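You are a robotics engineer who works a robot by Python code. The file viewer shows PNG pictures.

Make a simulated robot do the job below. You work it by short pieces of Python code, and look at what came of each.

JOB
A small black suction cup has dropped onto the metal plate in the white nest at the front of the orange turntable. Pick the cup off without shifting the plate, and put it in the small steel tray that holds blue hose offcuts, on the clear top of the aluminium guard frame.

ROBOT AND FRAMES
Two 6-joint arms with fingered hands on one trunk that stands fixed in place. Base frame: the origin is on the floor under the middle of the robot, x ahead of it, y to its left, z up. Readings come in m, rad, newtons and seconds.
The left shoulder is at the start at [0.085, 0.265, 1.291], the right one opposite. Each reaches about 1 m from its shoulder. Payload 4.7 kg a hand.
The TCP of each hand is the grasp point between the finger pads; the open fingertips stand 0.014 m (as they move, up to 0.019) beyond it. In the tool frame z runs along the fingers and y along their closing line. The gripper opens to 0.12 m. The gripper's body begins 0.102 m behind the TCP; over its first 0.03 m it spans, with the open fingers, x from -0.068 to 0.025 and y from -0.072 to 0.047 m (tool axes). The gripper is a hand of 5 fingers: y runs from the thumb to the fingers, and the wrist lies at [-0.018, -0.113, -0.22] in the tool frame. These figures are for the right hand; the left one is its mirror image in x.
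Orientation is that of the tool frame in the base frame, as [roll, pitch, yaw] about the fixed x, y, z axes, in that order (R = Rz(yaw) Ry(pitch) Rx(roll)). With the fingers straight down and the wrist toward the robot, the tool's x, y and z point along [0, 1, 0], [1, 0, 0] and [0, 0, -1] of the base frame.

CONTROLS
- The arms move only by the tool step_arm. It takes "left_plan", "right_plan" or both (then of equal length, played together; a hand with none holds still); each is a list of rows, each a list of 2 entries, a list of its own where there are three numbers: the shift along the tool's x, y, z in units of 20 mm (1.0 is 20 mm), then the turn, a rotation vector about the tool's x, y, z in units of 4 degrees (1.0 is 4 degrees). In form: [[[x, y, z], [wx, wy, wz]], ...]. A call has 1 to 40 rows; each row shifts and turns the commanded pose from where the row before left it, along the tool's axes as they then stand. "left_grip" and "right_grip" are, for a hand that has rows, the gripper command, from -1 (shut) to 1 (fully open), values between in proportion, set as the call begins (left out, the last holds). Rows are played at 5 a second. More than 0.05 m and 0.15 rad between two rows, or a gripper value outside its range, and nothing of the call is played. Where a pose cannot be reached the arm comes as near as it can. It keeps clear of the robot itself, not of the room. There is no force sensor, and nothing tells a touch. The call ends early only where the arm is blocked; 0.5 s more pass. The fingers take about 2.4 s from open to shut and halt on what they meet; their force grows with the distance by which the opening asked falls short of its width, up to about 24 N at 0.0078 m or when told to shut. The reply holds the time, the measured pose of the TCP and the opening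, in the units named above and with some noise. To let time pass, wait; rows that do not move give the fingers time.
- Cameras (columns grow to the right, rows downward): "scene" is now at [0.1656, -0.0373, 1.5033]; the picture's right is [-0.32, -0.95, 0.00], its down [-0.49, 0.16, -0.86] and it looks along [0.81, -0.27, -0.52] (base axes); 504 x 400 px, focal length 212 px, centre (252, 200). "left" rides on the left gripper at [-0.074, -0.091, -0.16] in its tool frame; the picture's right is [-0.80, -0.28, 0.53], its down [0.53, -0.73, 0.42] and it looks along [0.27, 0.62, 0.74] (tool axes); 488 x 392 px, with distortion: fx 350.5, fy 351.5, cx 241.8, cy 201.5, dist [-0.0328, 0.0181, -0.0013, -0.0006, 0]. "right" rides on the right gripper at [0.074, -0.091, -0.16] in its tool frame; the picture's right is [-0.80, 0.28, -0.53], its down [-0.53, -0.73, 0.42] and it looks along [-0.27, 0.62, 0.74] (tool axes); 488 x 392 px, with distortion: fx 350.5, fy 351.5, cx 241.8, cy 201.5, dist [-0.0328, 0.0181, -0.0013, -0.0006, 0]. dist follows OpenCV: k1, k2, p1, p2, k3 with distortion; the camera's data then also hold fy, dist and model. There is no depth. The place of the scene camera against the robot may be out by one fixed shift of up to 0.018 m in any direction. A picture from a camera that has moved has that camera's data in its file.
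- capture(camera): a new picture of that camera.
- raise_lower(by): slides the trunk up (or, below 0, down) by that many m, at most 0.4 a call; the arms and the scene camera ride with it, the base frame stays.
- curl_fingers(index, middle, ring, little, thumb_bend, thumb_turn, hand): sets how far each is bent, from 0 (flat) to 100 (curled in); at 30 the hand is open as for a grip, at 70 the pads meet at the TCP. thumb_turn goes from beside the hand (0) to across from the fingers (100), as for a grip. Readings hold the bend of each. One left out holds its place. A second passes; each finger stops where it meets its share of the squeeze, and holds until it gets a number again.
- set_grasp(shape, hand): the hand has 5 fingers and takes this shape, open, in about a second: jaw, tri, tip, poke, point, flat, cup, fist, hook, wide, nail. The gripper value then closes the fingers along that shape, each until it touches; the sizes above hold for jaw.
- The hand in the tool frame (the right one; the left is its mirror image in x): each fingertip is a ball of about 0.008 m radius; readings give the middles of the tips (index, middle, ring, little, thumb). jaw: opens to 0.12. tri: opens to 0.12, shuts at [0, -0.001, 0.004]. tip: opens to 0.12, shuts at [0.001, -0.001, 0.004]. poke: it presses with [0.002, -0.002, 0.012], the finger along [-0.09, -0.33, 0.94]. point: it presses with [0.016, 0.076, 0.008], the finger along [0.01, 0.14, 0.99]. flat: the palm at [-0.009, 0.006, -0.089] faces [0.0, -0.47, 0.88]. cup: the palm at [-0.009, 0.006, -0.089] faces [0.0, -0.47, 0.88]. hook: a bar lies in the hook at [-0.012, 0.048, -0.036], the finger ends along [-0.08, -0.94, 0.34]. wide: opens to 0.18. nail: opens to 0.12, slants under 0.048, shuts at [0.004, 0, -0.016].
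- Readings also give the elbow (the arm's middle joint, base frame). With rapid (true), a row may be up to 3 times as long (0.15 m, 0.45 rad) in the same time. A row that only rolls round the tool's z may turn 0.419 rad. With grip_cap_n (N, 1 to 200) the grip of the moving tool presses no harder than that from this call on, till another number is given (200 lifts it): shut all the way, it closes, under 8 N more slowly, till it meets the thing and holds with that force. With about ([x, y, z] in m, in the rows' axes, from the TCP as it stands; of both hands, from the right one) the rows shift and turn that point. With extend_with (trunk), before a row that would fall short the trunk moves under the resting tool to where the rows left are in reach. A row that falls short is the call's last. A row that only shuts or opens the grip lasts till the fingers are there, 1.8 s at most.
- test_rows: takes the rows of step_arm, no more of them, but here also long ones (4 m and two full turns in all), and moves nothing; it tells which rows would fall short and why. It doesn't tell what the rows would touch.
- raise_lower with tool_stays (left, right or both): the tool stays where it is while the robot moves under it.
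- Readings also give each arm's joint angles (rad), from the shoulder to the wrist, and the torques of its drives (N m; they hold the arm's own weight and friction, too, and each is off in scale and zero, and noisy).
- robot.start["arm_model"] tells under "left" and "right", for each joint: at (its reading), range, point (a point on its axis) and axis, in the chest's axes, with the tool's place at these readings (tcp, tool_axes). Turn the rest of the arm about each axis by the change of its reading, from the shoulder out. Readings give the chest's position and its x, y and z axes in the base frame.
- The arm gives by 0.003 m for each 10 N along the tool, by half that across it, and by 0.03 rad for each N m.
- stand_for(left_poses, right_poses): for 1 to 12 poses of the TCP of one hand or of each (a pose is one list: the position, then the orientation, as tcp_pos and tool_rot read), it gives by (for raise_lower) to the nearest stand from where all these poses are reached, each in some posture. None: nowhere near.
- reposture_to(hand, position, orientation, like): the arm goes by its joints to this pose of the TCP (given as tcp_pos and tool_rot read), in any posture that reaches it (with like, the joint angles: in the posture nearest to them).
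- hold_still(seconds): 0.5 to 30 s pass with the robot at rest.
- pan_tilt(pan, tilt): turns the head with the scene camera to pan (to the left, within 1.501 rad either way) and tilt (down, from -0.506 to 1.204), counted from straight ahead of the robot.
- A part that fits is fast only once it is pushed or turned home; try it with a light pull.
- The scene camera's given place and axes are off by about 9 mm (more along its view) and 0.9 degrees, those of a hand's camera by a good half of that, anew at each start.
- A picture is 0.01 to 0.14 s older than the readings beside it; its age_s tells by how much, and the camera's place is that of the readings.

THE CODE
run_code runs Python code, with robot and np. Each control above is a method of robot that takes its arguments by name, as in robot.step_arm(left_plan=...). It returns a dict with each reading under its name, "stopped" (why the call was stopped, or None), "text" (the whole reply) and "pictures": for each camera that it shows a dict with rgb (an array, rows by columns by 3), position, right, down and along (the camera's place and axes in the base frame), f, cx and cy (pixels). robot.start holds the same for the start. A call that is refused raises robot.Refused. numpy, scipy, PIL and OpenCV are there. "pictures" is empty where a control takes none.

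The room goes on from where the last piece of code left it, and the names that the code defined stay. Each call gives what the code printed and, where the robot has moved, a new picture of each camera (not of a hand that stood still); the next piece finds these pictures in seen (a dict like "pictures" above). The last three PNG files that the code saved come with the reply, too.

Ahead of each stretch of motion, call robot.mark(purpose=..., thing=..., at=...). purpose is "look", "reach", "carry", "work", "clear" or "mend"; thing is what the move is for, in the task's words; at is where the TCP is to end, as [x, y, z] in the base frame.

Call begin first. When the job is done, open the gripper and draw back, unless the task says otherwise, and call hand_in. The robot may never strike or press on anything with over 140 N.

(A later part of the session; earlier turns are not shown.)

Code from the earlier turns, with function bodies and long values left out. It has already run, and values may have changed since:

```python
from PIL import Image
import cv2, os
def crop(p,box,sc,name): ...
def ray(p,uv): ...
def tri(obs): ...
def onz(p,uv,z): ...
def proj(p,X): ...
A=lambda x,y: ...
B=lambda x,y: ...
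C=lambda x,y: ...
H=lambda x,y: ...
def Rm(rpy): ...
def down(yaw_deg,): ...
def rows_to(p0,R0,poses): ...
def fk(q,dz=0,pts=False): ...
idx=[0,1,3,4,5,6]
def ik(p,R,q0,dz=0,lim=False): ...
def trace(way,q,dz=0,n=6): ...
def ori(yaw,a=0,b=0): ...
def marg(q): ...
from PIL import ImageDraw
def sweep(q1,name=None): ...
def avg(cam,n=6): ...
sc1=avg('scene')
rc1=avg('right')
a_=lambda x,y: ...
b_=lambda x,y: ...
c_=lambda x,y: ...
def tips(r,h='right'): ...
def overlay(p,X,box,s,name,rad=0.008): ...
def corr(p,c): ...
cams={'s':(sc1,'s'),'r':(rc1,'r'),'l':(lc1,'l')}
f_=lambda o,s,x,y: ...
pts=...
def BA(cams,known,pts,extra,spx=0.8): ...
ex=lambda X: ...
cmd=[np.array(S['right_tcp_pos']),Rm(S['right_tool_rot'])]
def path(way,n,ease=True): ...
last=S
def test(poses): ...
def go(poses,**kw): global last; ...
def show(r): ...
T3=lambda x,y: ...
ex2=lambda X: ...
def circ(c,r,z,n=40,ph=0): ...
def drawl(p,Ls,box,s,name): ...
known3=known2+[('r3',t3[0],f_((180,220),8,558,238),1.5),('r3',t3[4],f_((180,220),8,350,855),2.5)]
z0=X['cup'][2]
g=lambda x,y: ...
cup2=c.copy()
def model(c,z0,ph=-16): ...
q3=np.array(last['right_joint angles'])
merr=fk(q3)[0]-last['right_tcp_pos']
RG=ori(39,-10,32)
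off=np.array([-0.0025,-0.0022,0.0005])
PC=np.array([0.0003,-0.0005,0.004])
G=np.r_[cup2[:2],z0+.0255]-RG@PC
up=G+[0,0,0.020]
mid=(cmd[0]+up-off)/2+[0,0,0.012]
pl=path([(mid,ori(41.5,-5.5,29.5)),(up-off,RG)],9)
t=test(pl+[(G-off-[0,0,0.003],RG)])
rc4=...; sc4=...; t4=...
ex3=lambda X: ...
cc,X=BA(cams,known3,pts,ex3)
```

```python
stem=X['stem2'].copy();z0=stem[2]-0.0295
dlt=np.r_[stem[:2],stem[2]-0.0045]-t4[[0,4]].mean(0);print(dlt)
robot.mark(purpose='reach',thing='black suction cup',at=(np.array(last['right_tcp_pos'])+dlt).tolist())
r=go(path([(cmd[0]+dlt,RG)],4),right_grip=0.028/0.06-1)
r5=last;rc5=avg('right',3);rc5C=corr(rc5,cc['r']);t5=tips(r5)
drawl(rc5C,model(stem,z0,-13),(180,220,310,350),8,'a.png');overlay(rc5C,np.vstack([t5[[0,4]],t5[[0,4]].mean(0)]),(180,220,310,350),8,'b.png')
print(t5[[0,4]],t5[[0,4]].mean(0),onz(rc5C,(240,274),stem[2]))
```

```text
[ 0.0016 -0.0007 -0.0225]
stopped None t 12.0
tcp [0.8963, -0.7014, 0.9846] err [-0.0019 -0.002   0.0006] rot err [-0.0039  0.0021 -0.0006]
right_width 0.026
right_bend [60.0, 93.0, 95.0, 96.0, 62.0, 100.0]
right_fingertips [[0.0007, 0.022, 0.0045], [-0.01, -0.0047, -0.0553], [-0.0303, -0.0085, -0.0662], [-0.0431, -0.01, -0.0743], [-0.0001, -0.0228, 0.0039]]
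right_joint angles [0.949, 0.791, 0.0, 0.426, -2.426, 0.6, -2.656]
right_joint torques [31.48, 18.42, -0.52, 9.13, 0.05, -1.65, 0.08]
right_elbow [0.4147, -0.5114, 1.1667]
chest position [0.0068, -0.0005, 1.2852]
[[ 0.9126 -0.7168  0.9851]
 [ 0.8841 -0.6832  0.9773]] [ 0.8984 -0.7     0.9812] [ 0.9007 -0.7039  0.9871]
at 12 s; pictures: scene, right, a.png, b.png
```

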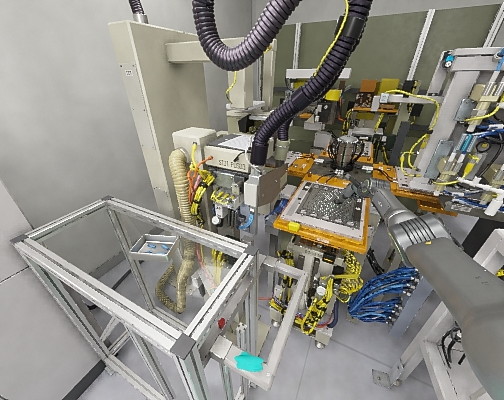

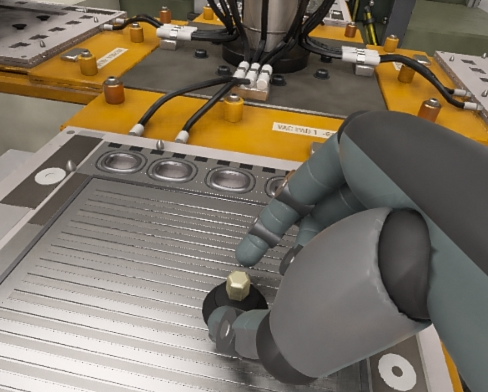

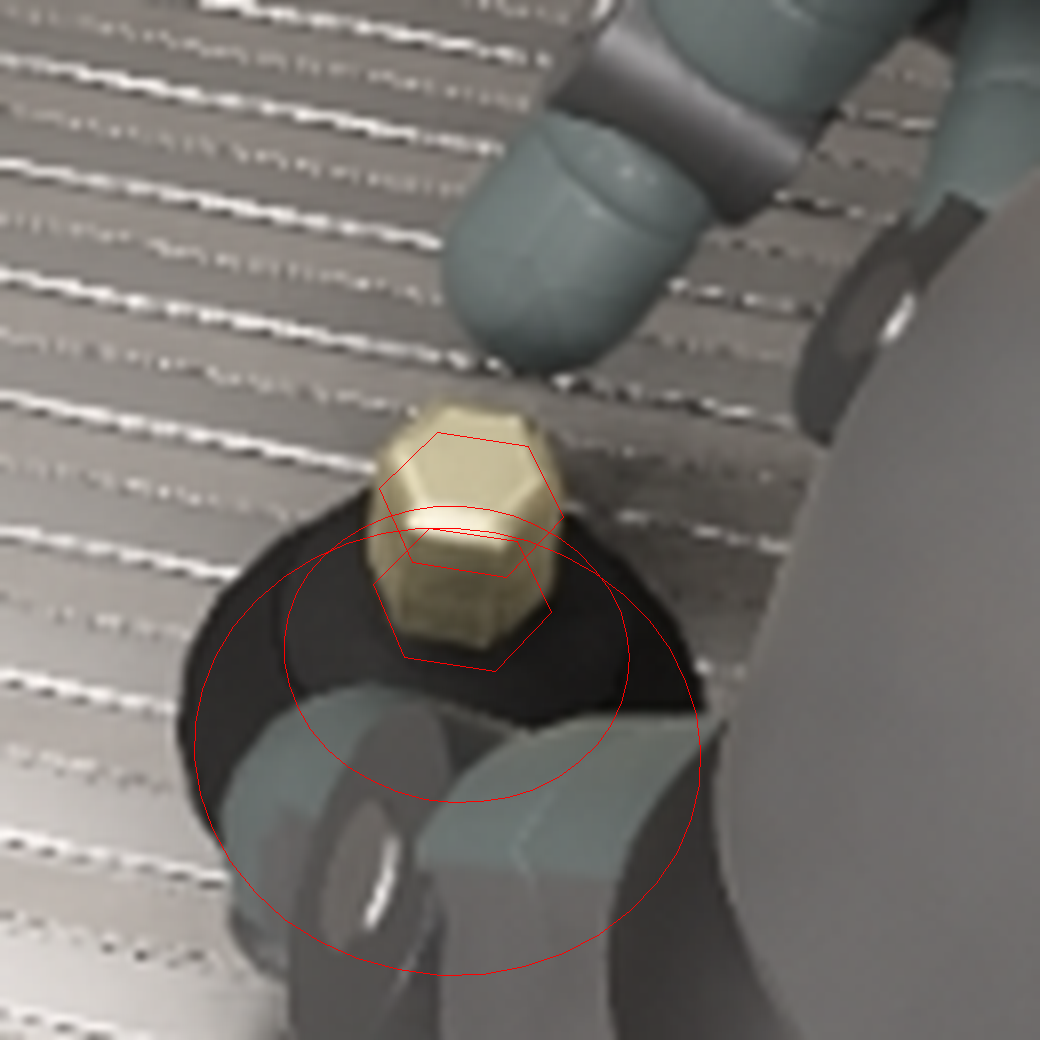

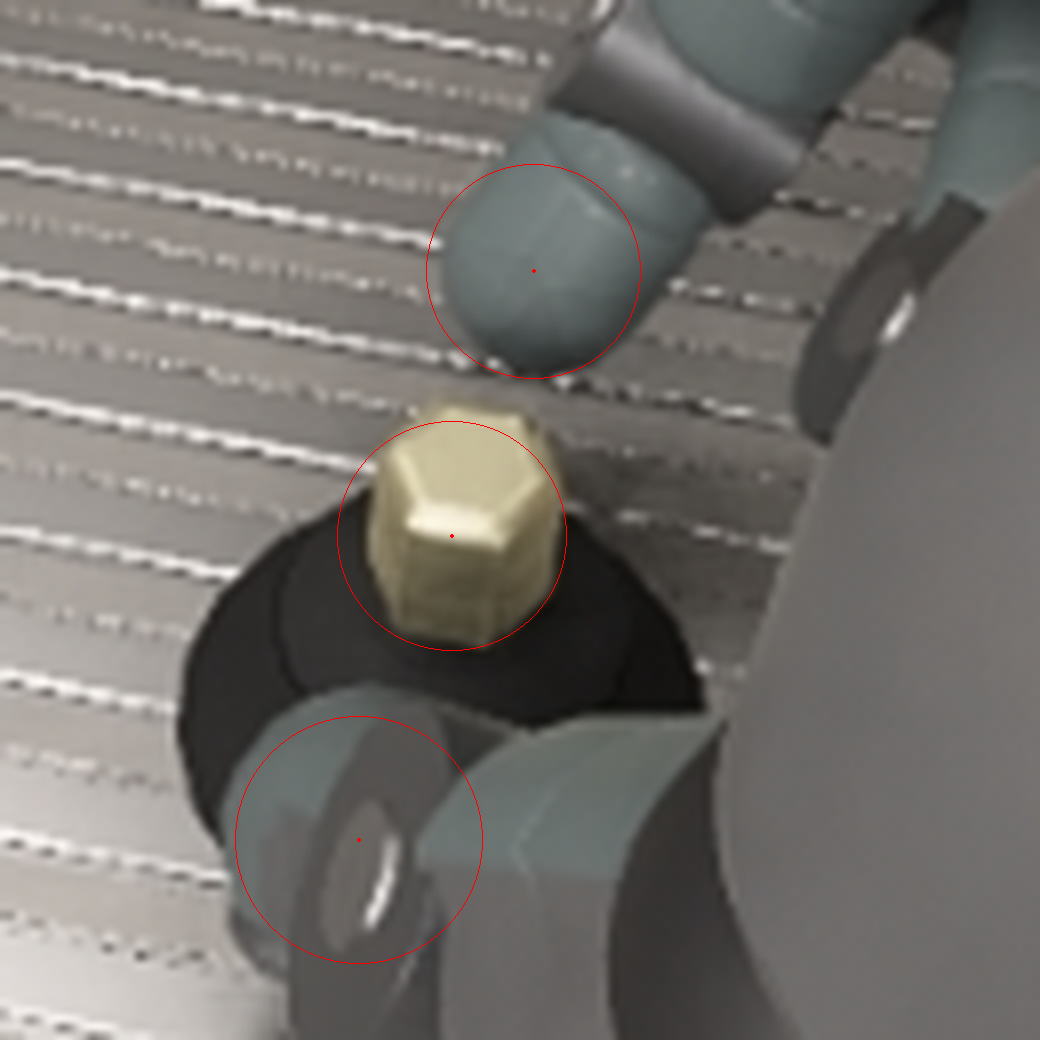

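```python
# plate-plane warp of view 4 into view 5, and residual shift of plate patches
def plane_warp(pa,pb,z):
    uv=np.array([(60,180),(250,160),(100,380),(400,380),(200,280),(30,280)],float)
    W=np.array([onz(pb,u,z) for u in uv])
    Hm,_=cv2.findHomography(proj(pa,W),uv);return cv2.warpPerspective(pa['rgb'],Hm,(488,392),flags=cv2.INTER_CUBIC)
rc4C=corr(rc4,cc['r'])
w=plane_warp(rc4C,rc5C,z0)
for n,(x0,y0,x1,y1) in {'disc':(32,165,70,188),'port1':(97,150,146,176),'port3':(200,166,250,196),'discR':(378,355,418,380)}.items():
    a=cv2.cvtColor(w,cv2.COLOR_RGB2GRAY)[y0:y1,x0:x1];b=cv2.cvtColor(rc5['rgb'],cv2.COLOR_RGB2GRAY)[y0-6:y1+6,x0-6:x1+6]
    a=cv2.resize(a,None,fx=4,fy=4,interpolation=cv2.INTER_CUBIC);b=cv2.resize(b,None,fx=4,fy=4,interpolation=cv2.INTER_CUBIC)
    m=cv2.matchTemplate(b,a,cv2.TM_CCOEFF_NORMED);_,v,_,l=cv2.minMaxLoc(m);print(n,np.array(l)/4-6,round(v,2))
print('stem resid',np.array(f_((180,220),8,470,470))-proj(rc5C,stem)[0])
im=Image.new('RGB',(1400,800))
im.paste(Image.fromarray(w).crop((190,250,277,350)).resize((696,800),Image.LANCZOS),(0,0));im.paste(Image.fromarray(rc5['rgb']).crop((190,250,277,350)).resize((696,800),Image.LANCZOS),(700,0));im.save('a.png')
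```

```text
disc [-0.75 -2.  ] 0.99
port1 [-0.75 -1.75] 0.96
port3 [-0.75 -1.75] 0.95
discR [-0.25 -2.25] 0.99
stem resid [-0.2077 -3.5901]
at 12 s; pictures: a.png
```

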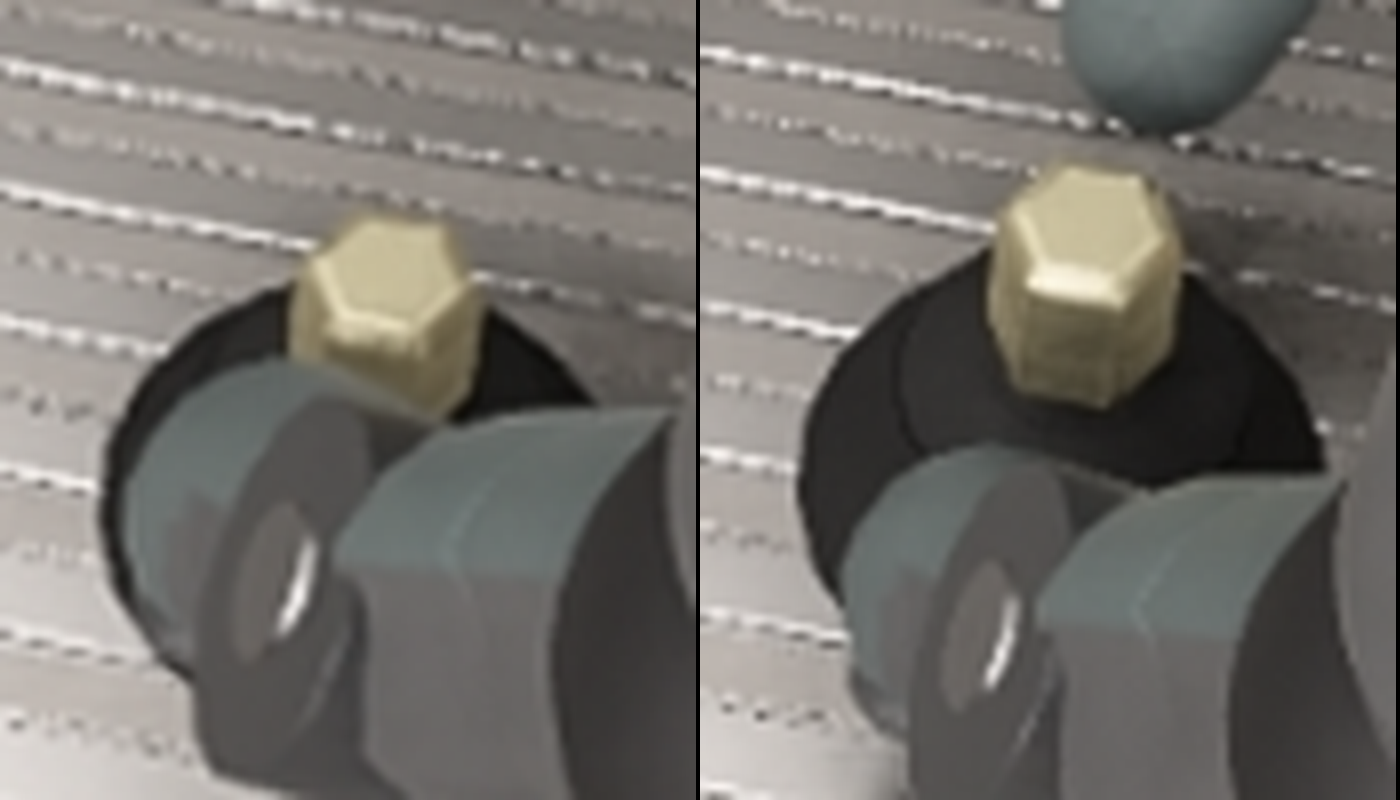

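```python
side=np.array([np.cos(np.radians(39)),np.sin(np.radians(39)),0])
tgt=cmd[0]+[0,0,0.001]-0.0007*side
robot.mark(purpose='reach',thing='black suction cup',at=(np.array(last['right_tcp_pos'])+tgt-cmd[0]).tolist())
r=go([(tgt,RG)]*5,right_grip=-1,grip_cap_n=7)
r6=last;rc6=avg('right',3);rc6C=corr(rc6,cc['r']);t6=tips(r6)
drawl(rc6C,model(stem,z0,-13),(180,220,310,350),8,'a.png');print(t6[[0,4]])
```

```text
stopped None t 13.6
tcp [0.8961, -0.7026, 0.9871] err [-0.0015 -0.0027  0.0021] rot err [-0.0039  0.0021 -0.0006]
right_width 0.0072
right_bend [63.0, 94.0, 96.0, 97.0, 70.0, 100.0]
right_fingertips [[0.0008, 0.0161, 0.005], [-0.0101, -0.0047, -0.0583], [-0.0298, -0.0081, -0.0682], [-0.0432, -0.0106, -0.0747], [-0.0001, -0.0099, 0.0042]]
right_joint angles [0.949, 0.791, 0.0, 0.433, -2.429, 0.604, -2.653]
right_joint torques [28.92, 18.66, 0.15, 8.77, -0.11, -1.12, 0.04]
right_elbow [0.4137, -0.5129, 1.1691]
chest position [0.0065, -0.0004, 1.2852]
[[ 0.9091 -0.7134  0.9862]
 [ 0.8921 -0.6942  0.9818]]
at 14 s; pictures: scene, right, a.png
```

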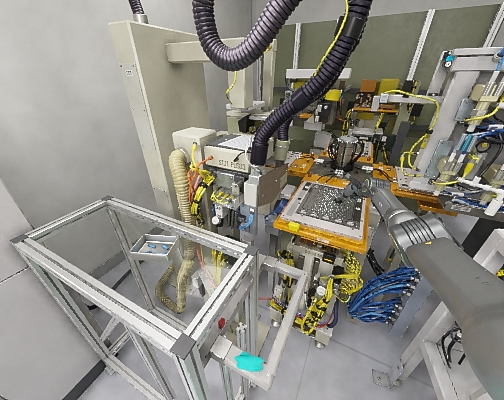

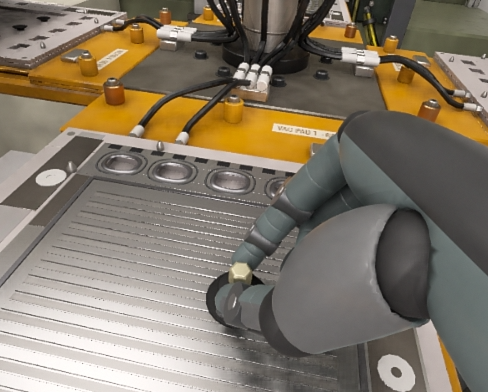

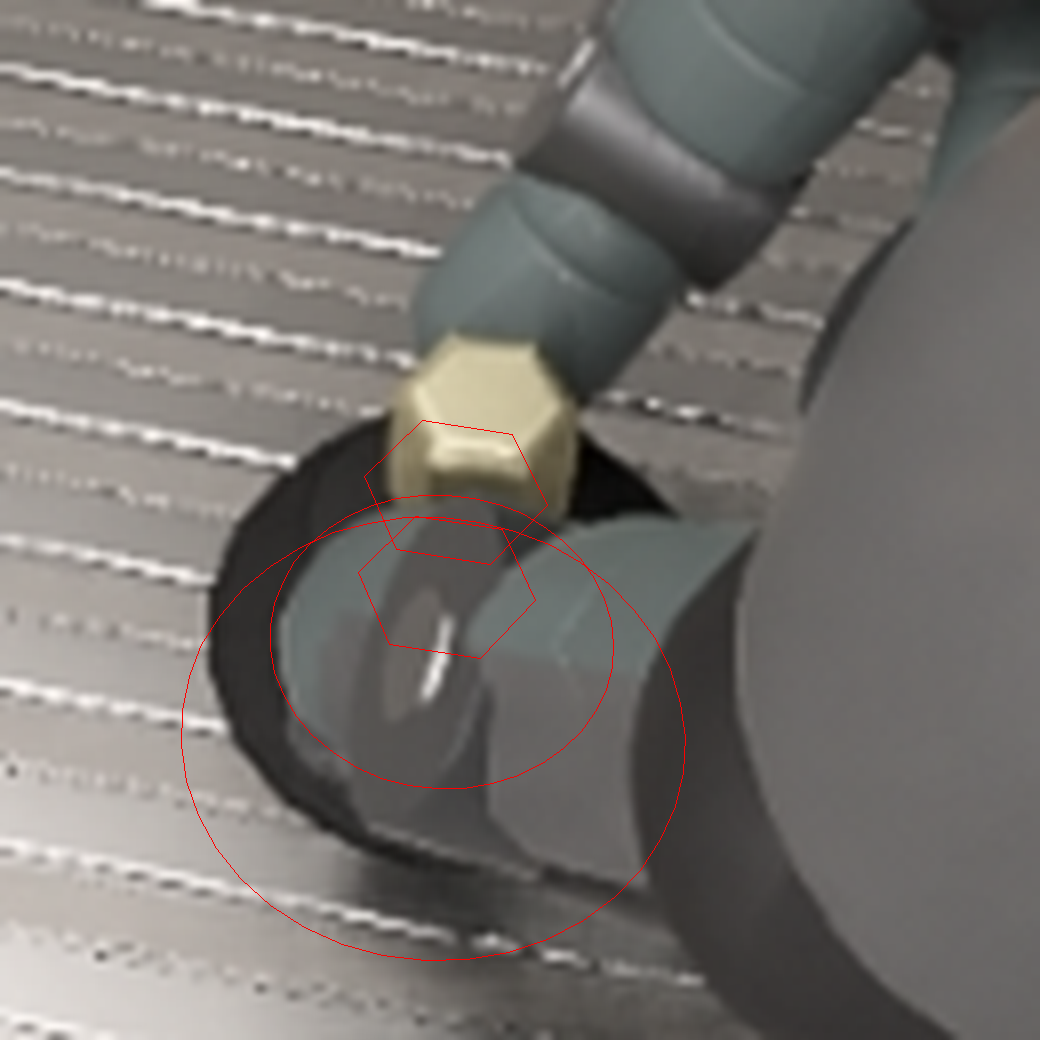

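```python
lift=cmd[0]+[-0.012,0.006,0.06]
pl=path([(cmd[0]+[-0.001,0,0.02],RG),(lift,RG)],7)
t=test(pl)
if 'every row' in t:
    robot.mark(purpose='carry',thing='black suction cup',at=lift.tolist())
    r=go(pl,grip_cap_n=9)
    r7=last;rc7=avg('right',3);rc7C=corr(rc7,cc['r']);t7=tips(r7);sc7=avg('scene',4)
    crop(rc7,(180,220,310,350),8,'a.png');crop(sc7,(310,160,390,220),12,'b.png')
```

```text
max step 0.013904080772273541 4.6023258064370584e-17
every row is in reach
right fingertips at the last pose, as now bent (base frame): [[0.897, -0.707, 1.045], [0.845, -0.711, 1.088], [0.825, -0.723, 1.085], [0.813, -0.73, 1.084], [0.879, -0.687, 1.041]]
stopped None t 16.1
tcp [0.8834, -0.6963, 1.0457] err [-0.0022 -0.0024  0.0007] rot err [-0.0039  0.0021 -0.0006]
right_width 0.009
right_bend [63.0, 99.0, 100.0, 100.0, 69.0, 100.0]
right_fingertips [[0.0008, 0.0161, 0.005], [-0.0099, -0.0036, -0.0671], [-0.0306, -0.0066, -0.0747], [-0.0423, -0.0073, -0.0825], [0.0012, -0.0089, 0.0031]]
right_joint angles [0.871, 0.846, 0.0, 0.744, -2.52, 0.812, -2.452]
right_joint torques [30.62, 19.46, 0.7, 9.09, 0.09, -1.75, 0.1]
right_elbow [0.3878, -0.5398, 1.157]
chest position [0.0067, -0.0007, 1.2852]
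at 16 s; pictures: scene, right, a.png, b.png
```

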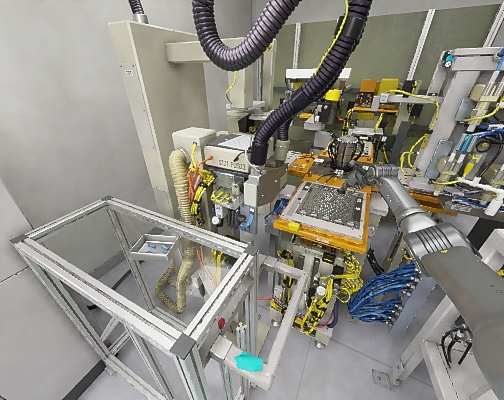

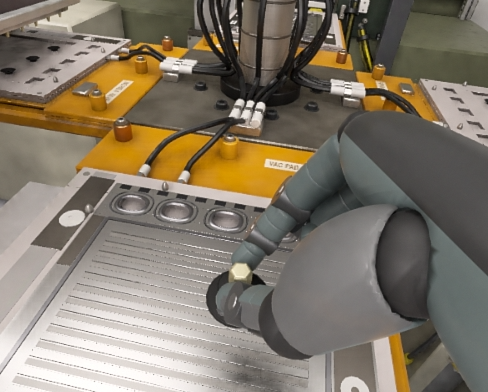

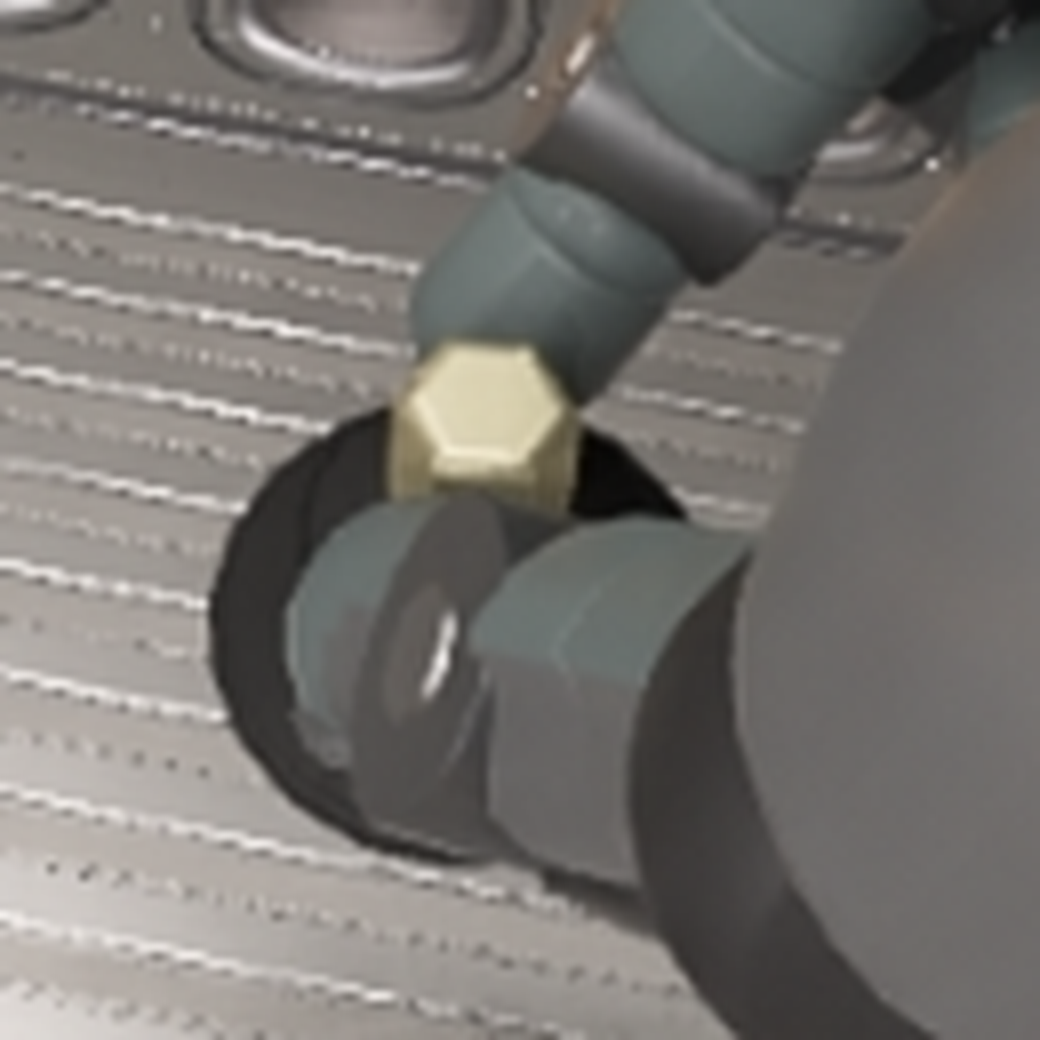

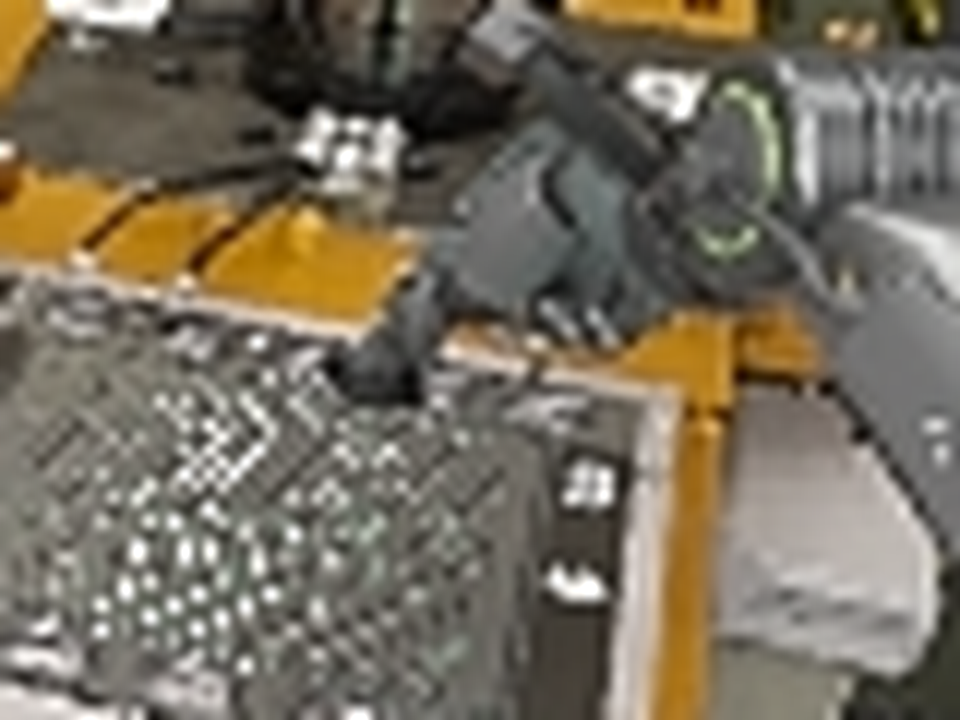

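```python
scC=corr(sc1,cc['s']);rcC=corr(rc1,cc['r'])
print('coil',tri([(scC,C(975,230)),(rcC,H(150,140))]),'brown corner',tri([(scC,A(48,458)),(rcC,H(172,85))]),'bar',tri([(scC,H(607,552)),(rcC,H(73,484))]))
zt=1.003
print('frame',[onz(scC,C(*q),zt) for q in [(1005,318),(735,700)]])
T=np.array([onz(scC,c_(*q),zt+0.025) for q in [(122,388),(298,175),(703,200),(560,420)]]);print(T,T.mean(0))
way=[([0.80,-0.56,1.11],ori(52,-8,32)),([0.70,-0.33,1.15],ori(74,-3,33)),([0.69,-0.10,1.15],ori(94,-3,33)),([0.755,0.085,1.115],ori(105,-4,32))]
pl=path(way,29)
q=np.array(last['right_joint angles'])
for i,(P,R_) in enumerate(pl):
    q,e=ik(P+merr,R_,q);J=fk(q,0,True)[2]
    if i%2==0:print(np.round(P,3),np.round(q[idx],2),round(marg(q),2),'el',np.round(J[3],2),'wr',np.round(J[5],2))
t=test(pl+[(np.array([0.785,0.12,1.02]),ori(105,-4,32))][:0])
print(robot.test_rows(right_plan=rows_to(cmd[0],cmd[1],pl+[(np.array([0.785,0.12,1.02]),ori(105,-4,32))]))['text'])
```

```text
coil (array([ 0.9154, -0.2198,  0.9113]), [0.0023, 0.0023]) brown corner (array([ 0.8355, -0.2598,  1.0621]), [0.0002, 0.0002]) bar (array([ 0.611 , -0.3534,  0.8832]), [0.0016, 0.0016])
frame [array([ 0.6768, -0.1802,  1.003 ]), array([0.4467, 0.0477, 1.003 ])]
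[[0.7611 0.191  1.028 ]
 [0.8396 0.1559 1.028 ]
 [0.7904 0.0446 1.028 ]
 [0.7124 0.082  1.028 ]] [0.7759 0.1184 1.028 ]
[ 0.881 -0.687  1.049] [ 0.86  0.85  0.78 -2.52  0.84 -2.44] 0.34 el [ 0.39 -0.54  1.16] wr [ 0.69 -0.66  1.21]
[ 0.858 -0.652  1.068] [ 0.77  0.88  1.03 -2.49  0.97 -2.36] 0.37 el [ 0.36 -0.56  1.14] wr [ 0.66 -0.64  1.23]
[ 0.825 -0.601  1.093] [ 0.69  0.91  1.29 -2.44  1.11 -2.29] 0.42 el [ 0.33 -0.57  1.13] wr [ 0.63 -0.61  1.26]
[ 0.794 -0.549  1.114] [ 0.64  0.94  1.49 -2.38  1.21 -2.23] 0.49 el [ 0.32 -0.58  1.12] wr [ 0.6  -0.57  1.28]
[ 0.764 -0.494  1.129] [ 0.62  0.95  1.65 -2.32  1.3  -2.18] 0.55 el [ 0.31 -0.59  1.12] wr [ 0.58 -0.54  1.3 ]
[ 0.736 -0.436  1.139] [ 0.62  0.93  1.78 -2.27  1.39 -2.15] 0.6 el [ 0.31 -0.58  1.11] wr [ 0.56 -0.5   1.31]
[ 0.713 -0.375  1.146] [ 0.64  0.87  1.89 -2.24  1.48 -2.13] 0.52 el [ 0.33 -0.57  1.1 ] wr [ 0.55 -0.46  1.32]
[ 0.696 -0.312  1.151] [ 0.69  0.77  1.96 -2.23  1.58 -2.14] 0.42 el [ 0.35 -0.53  1.09] wr [ 0.54 -0.41  1.33]
[ 0.685 -0.247  1.154] [ 0.74  0.64  2.   -2.26  1.68 -2.17] 0.33 el [ 0.38 -0.48  1.07] wr [ 0.54 -0.36  1.33]
[ 0.682 -0.182  1.155] [ 0.79  0.48  2.   -2.33  1.76 -2.24] 0.25 el [ 0.41 -0.42  1.05] wr [ 0.55 -0.31  1.33]
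[ 0.687 -0.118  1.152] [ 0.84  0.31  1.95 -2.42  1.8  -2.34] 0.2 el [ 0.43 -0.35  1.04] wr [ 0.57 -0.26  1.33]
[ 0.701 -0.055  1.144] [ 0.88  0.16  1.86 -2.53  1.79 -2.45] 0.22 el [ 0.43 -0.28  1.04] wr [ 0.59 -0.2   1.32]
[0.721 0.005 1.133] [ 0.92  0.04  1.73 -2.62  1.73 -2.55] 0.24 el [ 0.44 -0.22  1.05] wr [ 0.62 -0.15  1.31]
[0.744 0.06  1.121] [ 0.97 -0.05  1.56 -2.68  1.62 -2.64] 0.19 el [ 0.44 -0.18  1.06] wr [ 0.65 -0.1   1.3 ]
[0.755 0.085 1.115] [ 1.   -0.08  1.47 -2.69  1.57 -2.67] 0.17 el [ 0.44 -0.17  1.07] wr [ 0.66 -0.08  1.29]
max step 0.03290894914637365 0.053458563790530704
every row is in reach
right fingertips at the last pose, as now bent (base frame): [[0.768, 0.091, 1.112], [0.756, 0.039, 1.166], [0.76, 0.018, 1.162], [0.763, 0.004, 1.161], [0.743, 0.083, 1.112]]
every row is in reach
right fingertips at the last pose, as now bent (base frame): [[0.798, 0.126, 1.018], [0.786, 0.074, 1.071], [0.79, 0.053, 1.067], [0.793, 0.039, 1.066], [0.773, 0.118, 1.017]]
at 16 s; pictures: scene
```

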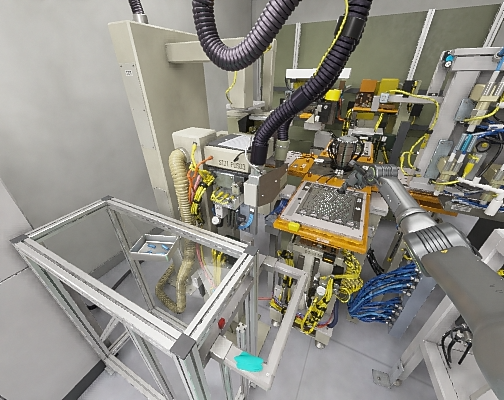

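```python
Rt=Rm(last['right_tool_rot']);pt_=np.array(last['right_tcp_pos'])
camT={k:Rt.T@(rc7C[k]-(pt_ if k=='position' else 0)) for k in('position','right','down','along')}
def vcam(P,R_):
    o=dict(rc7C)
    for k in camT:o[k]=R_@camT[k]+(np.array(P) if k=='position' else 0)
    return o
endP=np.array([0.735,0.04,1.105]);RT=ori(103,-4,32)
print(proj(vcam(endP,RT),T))
way=[([0.80,-0.56,1.11],ori(52,-8,32)),([0.70,-0.33,1.15],ori(74,-3,33)),([0.69,-0.11,1.145],ori(93,-3,33)),(endP,RT)]
pl=path(way,27)
t=test(pl)
if 'every row' in t:
    robot.mark(purpose='carry',thing='black suction cup to the steel tray',at=endP.tolist())
    r=go(pl)
    r8=last;rc8=avg('right',4);rc8C=corr(rc8,cc['r']);t8=tips(r8);sc8=avg('scene',4)
    drawl(rc8C,[np.vstack([T,T[:1]])],(0,0,488,392),3,'a.png');crop(sc8,(110,180,230,280),9,'b.png')
```

```text
[[105.041  229.0711]
 [187.9429 191.1809]
 [265.0215 277.2285]
 [169.4533 335.4455]]
max step 0.03363827039467228 0.05387168689297179
every row is in reach
right fingertips at the last pose, as now bent (base frame): [[0.748, 0.046, 1.102], [0.734, -0.006, 1.156], [0.737, -0.027, 1.152], [0.74, -0.042, 1.151], [0.723, 0.039, 1.102]]
stopped None t 22.8
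tcp [0.7305, 0.0377, 1.1053] err [-0.0045 -0.0023  0.0003] rot err [-0.0045  0.0009  0.002 ]
right_width 0.0092
right_bend [64.0, 99.0, 100.0, 100.0, 68.0, 100.0]
right_fingertips [[0.0008, 0.0161, 0.005], [-0.0099, -0.0036, -0.0671], [-0.0301, -0.0068, -0.0762], [-0.0437, -0.0071, -0.0831], [0.0011, -0.0098, 0.0026]]
right_joint angles [0.897, -0.033, 0.0, 1.653, -2.67, 1.646, -2.646]
right_joint torques [28.14, 2.59, 0.42, 8.65, 0.54, -1.56, 0.1]
right_elbow [0.4227, -0.1981, 1.0355]
chest position [0.0062, 0.003, 1.2852]
at 23 s; pictures: scene, right, a.png, b.png
```

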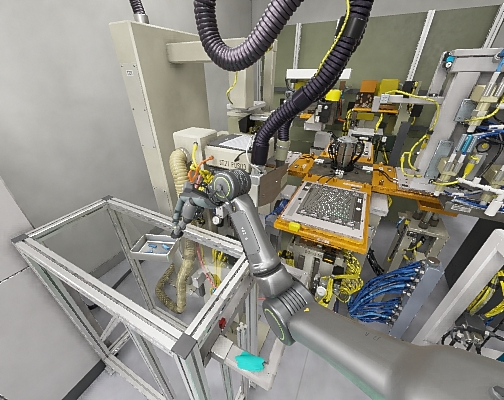

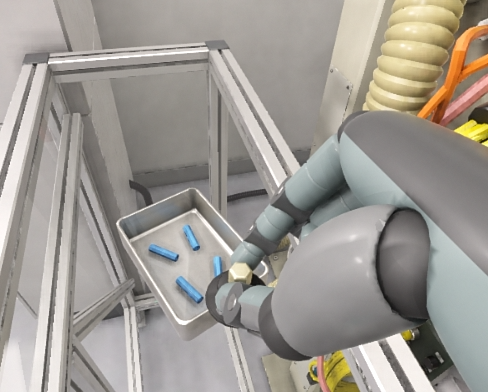

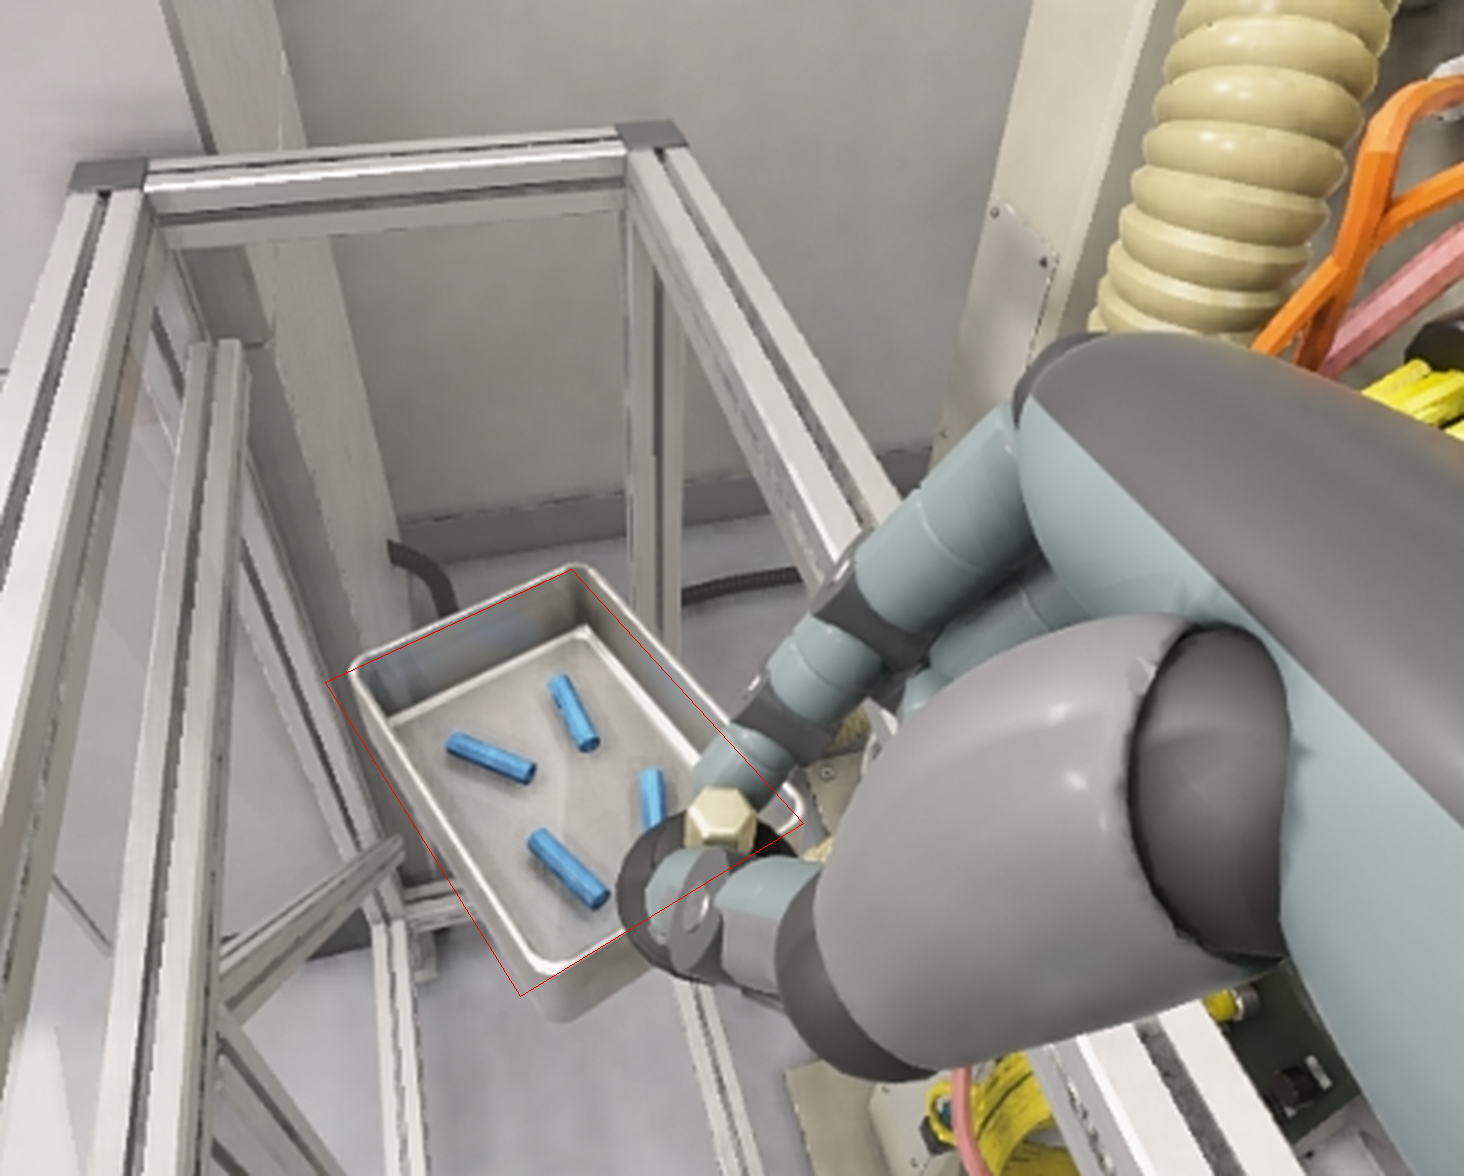

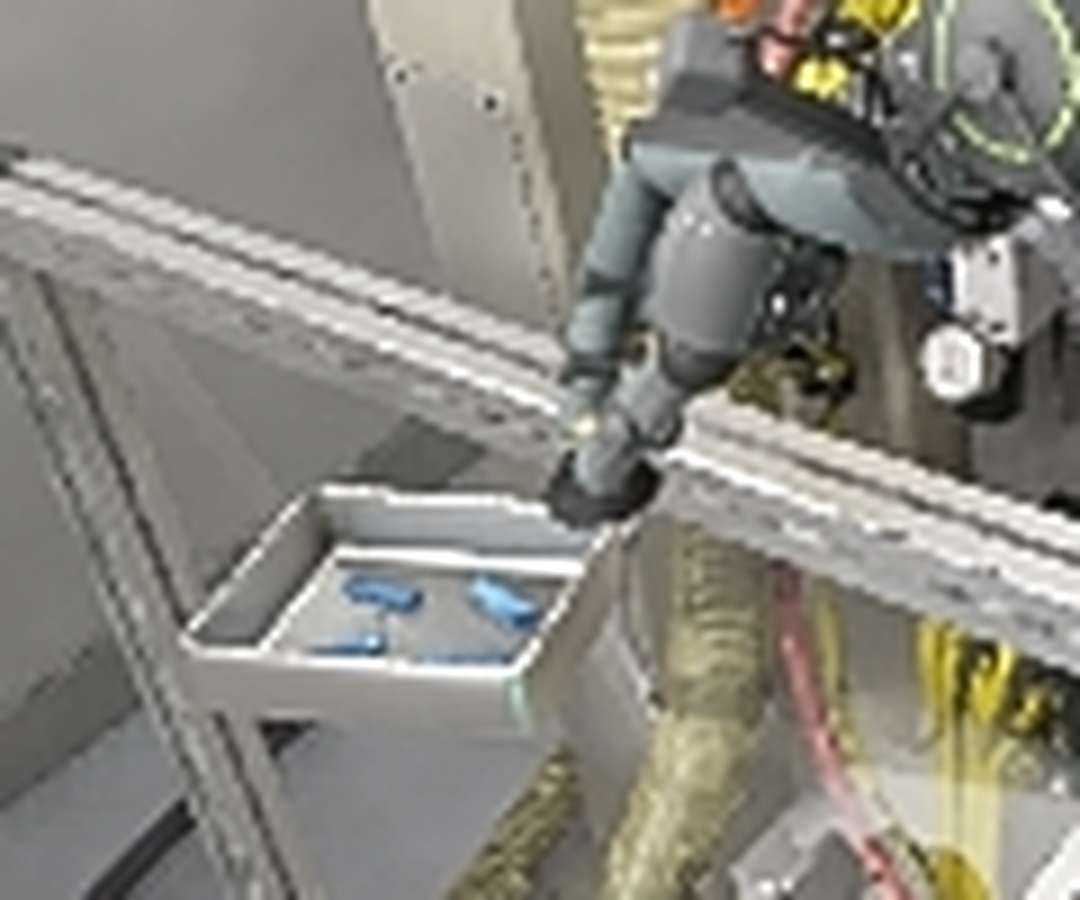

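```python
cams['r8']=(rc8,'r');cams['s8']=(sc8,'s')
s8=lambda x,y:f_((110,180),9,x,y)
pts8=dict(pts)
pts8.update({'rimNL':[('s8',s8(185,645)),('r8',T3(352,668))],'rimFL':[('s8',s8(318,488)),('r8',T3(578,567))],'rimNR':[('s8',s8(518,674)),('r8',T3(545,968))],
'o1':[('s8',s8(383,592)),('r8',T3(574,712))],'floorFL':[('s8',s8(338,550)),('r8',T3(585,630))],'botNR':[('s8',s8(525,733)),('r8',T3(563,1020))],
'capN':[('s',a_(95,295)),('r8',T3(112,175))],'capF':[('s',a_(535,90)),('r8',T3(651,134))],
'held':[('s8',s8(583,424)),('r8',T3(722,812))]})
pts8['neartop']=pts['neartop']+[('r8',T3(146,190))]
hp=t8[[0,4]].mean(0)+[0,0,0.006]
ex4=lambda X:ex3(X)+list((X['held']-hp)/.002)+[(X['rimNL'][2]-X['rimFL'][2])/.001,(X['rimNL'][2]-X['rimNR'][2])/.001,(X['capN'][2]-X['capF'][2])/.001,(X['capN'][2]-X['neartop'][2]-0.002)/.002]
import io,contextlib
buf=io.StringIO()
with contextlib.redirect_stdout(buf): cc8,X8=BA(cams,known3,pts8,ex4)
L=buf.getvalue().split('\n');print('\n'.join(L[:4]+[l for l in L if l.startswith(('stem2','neartop'))]+L[-10:]));print(hp)
rc8C=corr(rc8,cc8['r'])
zr=X8['rimNL'][2];zf=X8['o1'][2]-0.004
rim=np.array([onz(rc8C,T3(*u),zr) for u in [(352,668),(578,567),(803,812),(545,968)]]);print(rim,rim.mean(0))
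offs=[[onz(rc8C,T3(*u),zf+0.004) for u in e] for e in [((450,740),(533,772)),((557,680),(591,745)),((534,835),(603,903)),((652,770),(656,845))]]
print(np.array(offs))
```

```text
cost 17.137270632429846 max 1.8448681985436306
s [-0.0166 -0.005   0.0055  0.0075 -0.0064  0.0034]
r [ 0.001  -0.004  -0.0006  0.0038 -0.0017 -0.0024]
l [ 0.0029  0.0025 -0.0008 -0.0072  0.0042 -0.0006]
neartop [0.9916 0.5616 0.9985] [0.0035 0.0034 0.0029]
stem2 [ 0.8962 -0.6997  0.9877] [0.002  0.0017 0.0032]
rimNL [0.7723 0.1929 1.0216] [0.0025 0.0031 0.0041]
rimFL [0.8465 0.1585 1.0218] [0.0036 0.0028 0.0042]
rimNR [0.7229 0.0832 1.0215] [0.0018 0.0016 0.0042]
o1 [0.809  0.1363 0.9968] [0.0042 0.0032 0.0064]
floorFL [0.8433 0.1555 0.9945] [0.0052 0.0038 0.0068]
botNR [0.7248 0.0823 0.9871] [0.0021 0.0018 0.0055]
capN [0.9927 0.5898 1.0007] [0.0046 0.0055 0.0032]
capF [1.2179 0.3616 1.0007] [0.0069 0.0043 0.0034]
held [0.7343 0.0422 1.1096] [0.0012 0.0008 0.0018]

[0.7331 0.0412 1.1088]
[[0.7724 0.193  1.0216]
 [0.8466 0.1589 1.0216]
 [0.7974 0.0476 1.0216]
 [0.723  0.0832 1.0216]] [0.7848 0.1207 1.0216]
[[[0.7788 0.1641 0.9968]
  [0.7825 0.1336 0.9968]]

 [[0.8174 0.1492 0.9968]
  [0.8007 0.1238 0.9968]]

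 [[0.764  0.1196 0.9968]
  [0.7558 0.0891 0.9968]]

 [[0.8025 0.1016 0.9968]
  [0.7798 0.086  0.9968]]]
at 23 s; pictures: none, as the robot has not moved
```

```python
def topview(p,z,name,marks=(),c0=(0.785,0.12),half=0.085,n=850):
    xs=c0[0]+half-np.arange(n)*2*half/n;ys=c0[1]+half-np.arange(n)*2*half/n
    Xg,Yg=np.meshgrid(xs,ys,indexing='ij')
    uv=proj(p,np.stack([Xg.ravel(),Yg.ravel(),np.full(n*n,z)],1)).reshape(n,n,2).astype(np.float32)
    im=Image.fromarray(cv2.remap(p['rgb'],uv[...,0],uv[...,1],cv2.INTER_CUBIC));d=ImageDraw.Draw(im)
    for L in marks: d.line([((c0[1]+half-q[1])*n/2/half,(c0[0]+half-q[0])*n/2/half) for q in L],fill='red')
    im.save(name)
def dseg(P,a,b):
    a=a[:2];b=b[:2];t=np.clip(((P-a)@(b-a))/((b-a)@(b-a)),0,1);return np.linalg.norm(P-a-t[:,None]*(b-a),axis=1)
gx,gy=np.meshgrid(np.arange(0.73,0.84,.001),np.arange(0.06,0.19,.001));Pg=np.stack([gx.ravel(),gy.ravel()],1)
ins=np.array([cv2.pointPolygonTest(rim[:,:2].astype(np.float32)*1000,(float(x*1000),float(y*1000)),True)/1000 for x,y in Pg])
cl=np.minimum(np.min([dseg(Pg,*o) for o in offs],0)-0.003,ins-0.002)
i=np.argmax(cl);spot=Pg[i];print(spot,cl[i])
topview(rc8C,zf+0.004,'a.png',[np.vstack([rim,rim[:1]]),circ(spot,.0195,0)])
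```

```text
[0.783 0.113] 0.01708115345928143
at 23 s; pictures: a.png
```

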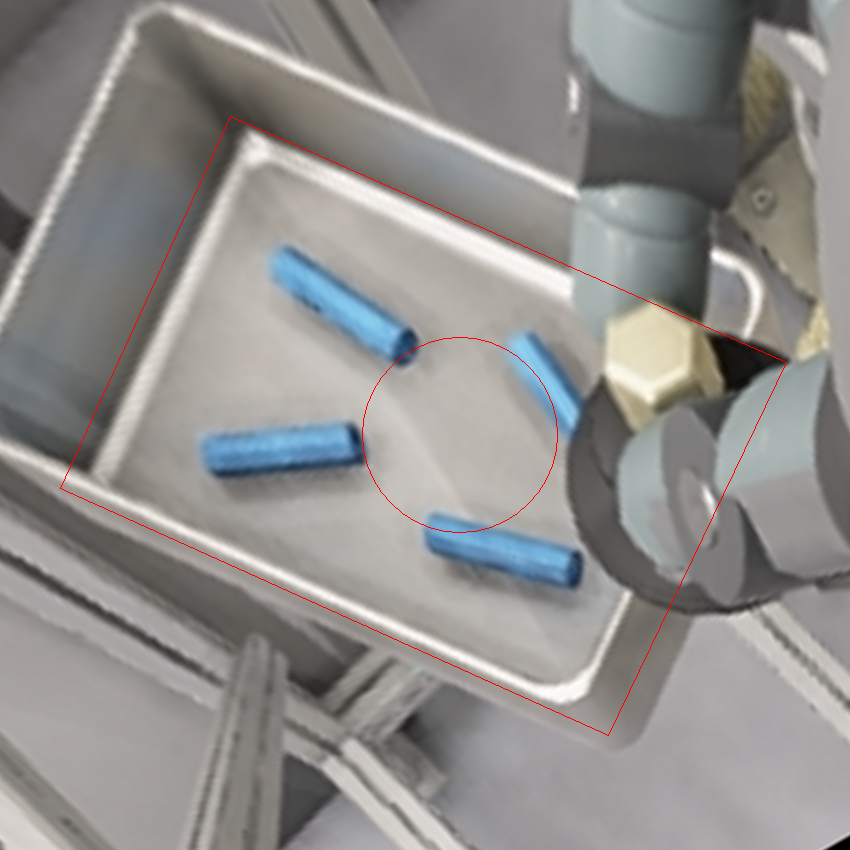

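```python
R8=Rm(r8['right_tool_rot']);p8=np.array(r8['right_tcp_pos'])
stemT=R8.T@(X8['held']-p8)
# base centre: on its ray, 29.5 mm from the stem top
o,d=ray(rc8C,f_((180,220),8,463,632));Sx=X8['held']
bq=d@(o-Sx);tq=-bq+np.sqrt(bq*bq-((o-Sx)@(o-Sx)-0.0295**2));base=o+d*tq
print('stem',Sx,'base',base,'axis',(Sx-base)/0.0295)
baseT=R8.T@(base-p8)
for yy in (0,0.015,0.03):
    o,d=ray(corr(sc8,cc8['s']),s8(812,343));oT=R8.T@(o-p8);dT=R8.T@d;k=oT+dT*(yy-oT[1])/dT[1];print('knuckle',k,R8@k)
RT=ori(106,-4,30)
print('axis at release',RT@(stemT-baseT)/.0295)
offT=np.array([-0.004,-0.002,0.0005])
Pend=np.r_[spot,zf+0.004]-RT@baseT;print(Pend)
Pup=Pend+[0,0,0.022]
pl=path([(Pend+[-0.012,-0.018,0.062]-offT,ori(105,-4,31)),(Pup-offT,RT)],10)
t=test(pl+[(Pend-offT-[0,0,0.005],RT)])
if 'every row' in t:
    robot.mark(purpose='carry',thing='black suction cup into the steel tray',at=Pend.tolist())
    r=go(pl)
    r9=last;rc9=avg('right',4);rc9C=corr(rc9,cc8['r']);t9=tips(r9);sc9=avg('scene',4)
    drawl(rc9C,[np.vstack([rim,rim[:1]])]+[np.array(o) for o in offs]+[circ(spot,.0195,zf)],(100,170,360,392),5,'a.png');crop(sc9,(110,190,230,290),9,'b.png')
```

```text
stem [0.7343 0.0422 1.1096] base [0.733  0.0422 1.0801] axis [0.0453 0.0006 0.999 ]
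knuckle [-0.0558  0.     -0.0494] [ 0.0154 -0.0719  0.0122]
knuckle [-0.0657  0.015  -0.0411] [ 0.0317 -0.0723  0.001 ]
knuckle [-0.0756  0.03   -0.0328] [ 0.0481 -0.0727 -0.0101]
axis at release [0.038  0.0384 0.9985]
[0.7806 0.1093 1.0221]
max step 0.026999999999999916 0.008628545023074247
every row is in reach
right fingertips at the last pose, as now bent (base frame): [[0.797, 0.117, 1.014], [0.786, 0.067, 1.069], [0.79, 0.045, 1.067], [0.793, 0.031, 1.065], [0.772, 0.109, 1.014]]
stopped None t 25.2
tcp [0.7808, 0.108, 1.0426] err [-0.0038 -0.0033 -0.001 ] rot err [-0.0072 -0.0042 -0.0001]
right_width 0.0092
right_bend [64.0, 99.0, 100.0, 100.0, 70.0, 100.0]
right_fingertips [[0.0013, 0.0157, 0.005], [-0.0099, -0.0034, -0.066], [-0.0302, -0.0054, -0.0753], [-0.0437, -0.0071, -0.0831], [0.0005, -0.0095, 0.0045]]
right_joint angles [0.958, -0.133, 0.0, 1.304, -2.754, 1.388, -2.796]
right_joint torques [30.2, 1.9, 0.46, 9.98, 0.48, -1.52, 0.06]
right_elbow [0.4246, -0.1498, 1.0567]
chest position [0.0063, 0.0035, 1.2852]
at 25 s; pictures: scene, right, a.png, b.png
```

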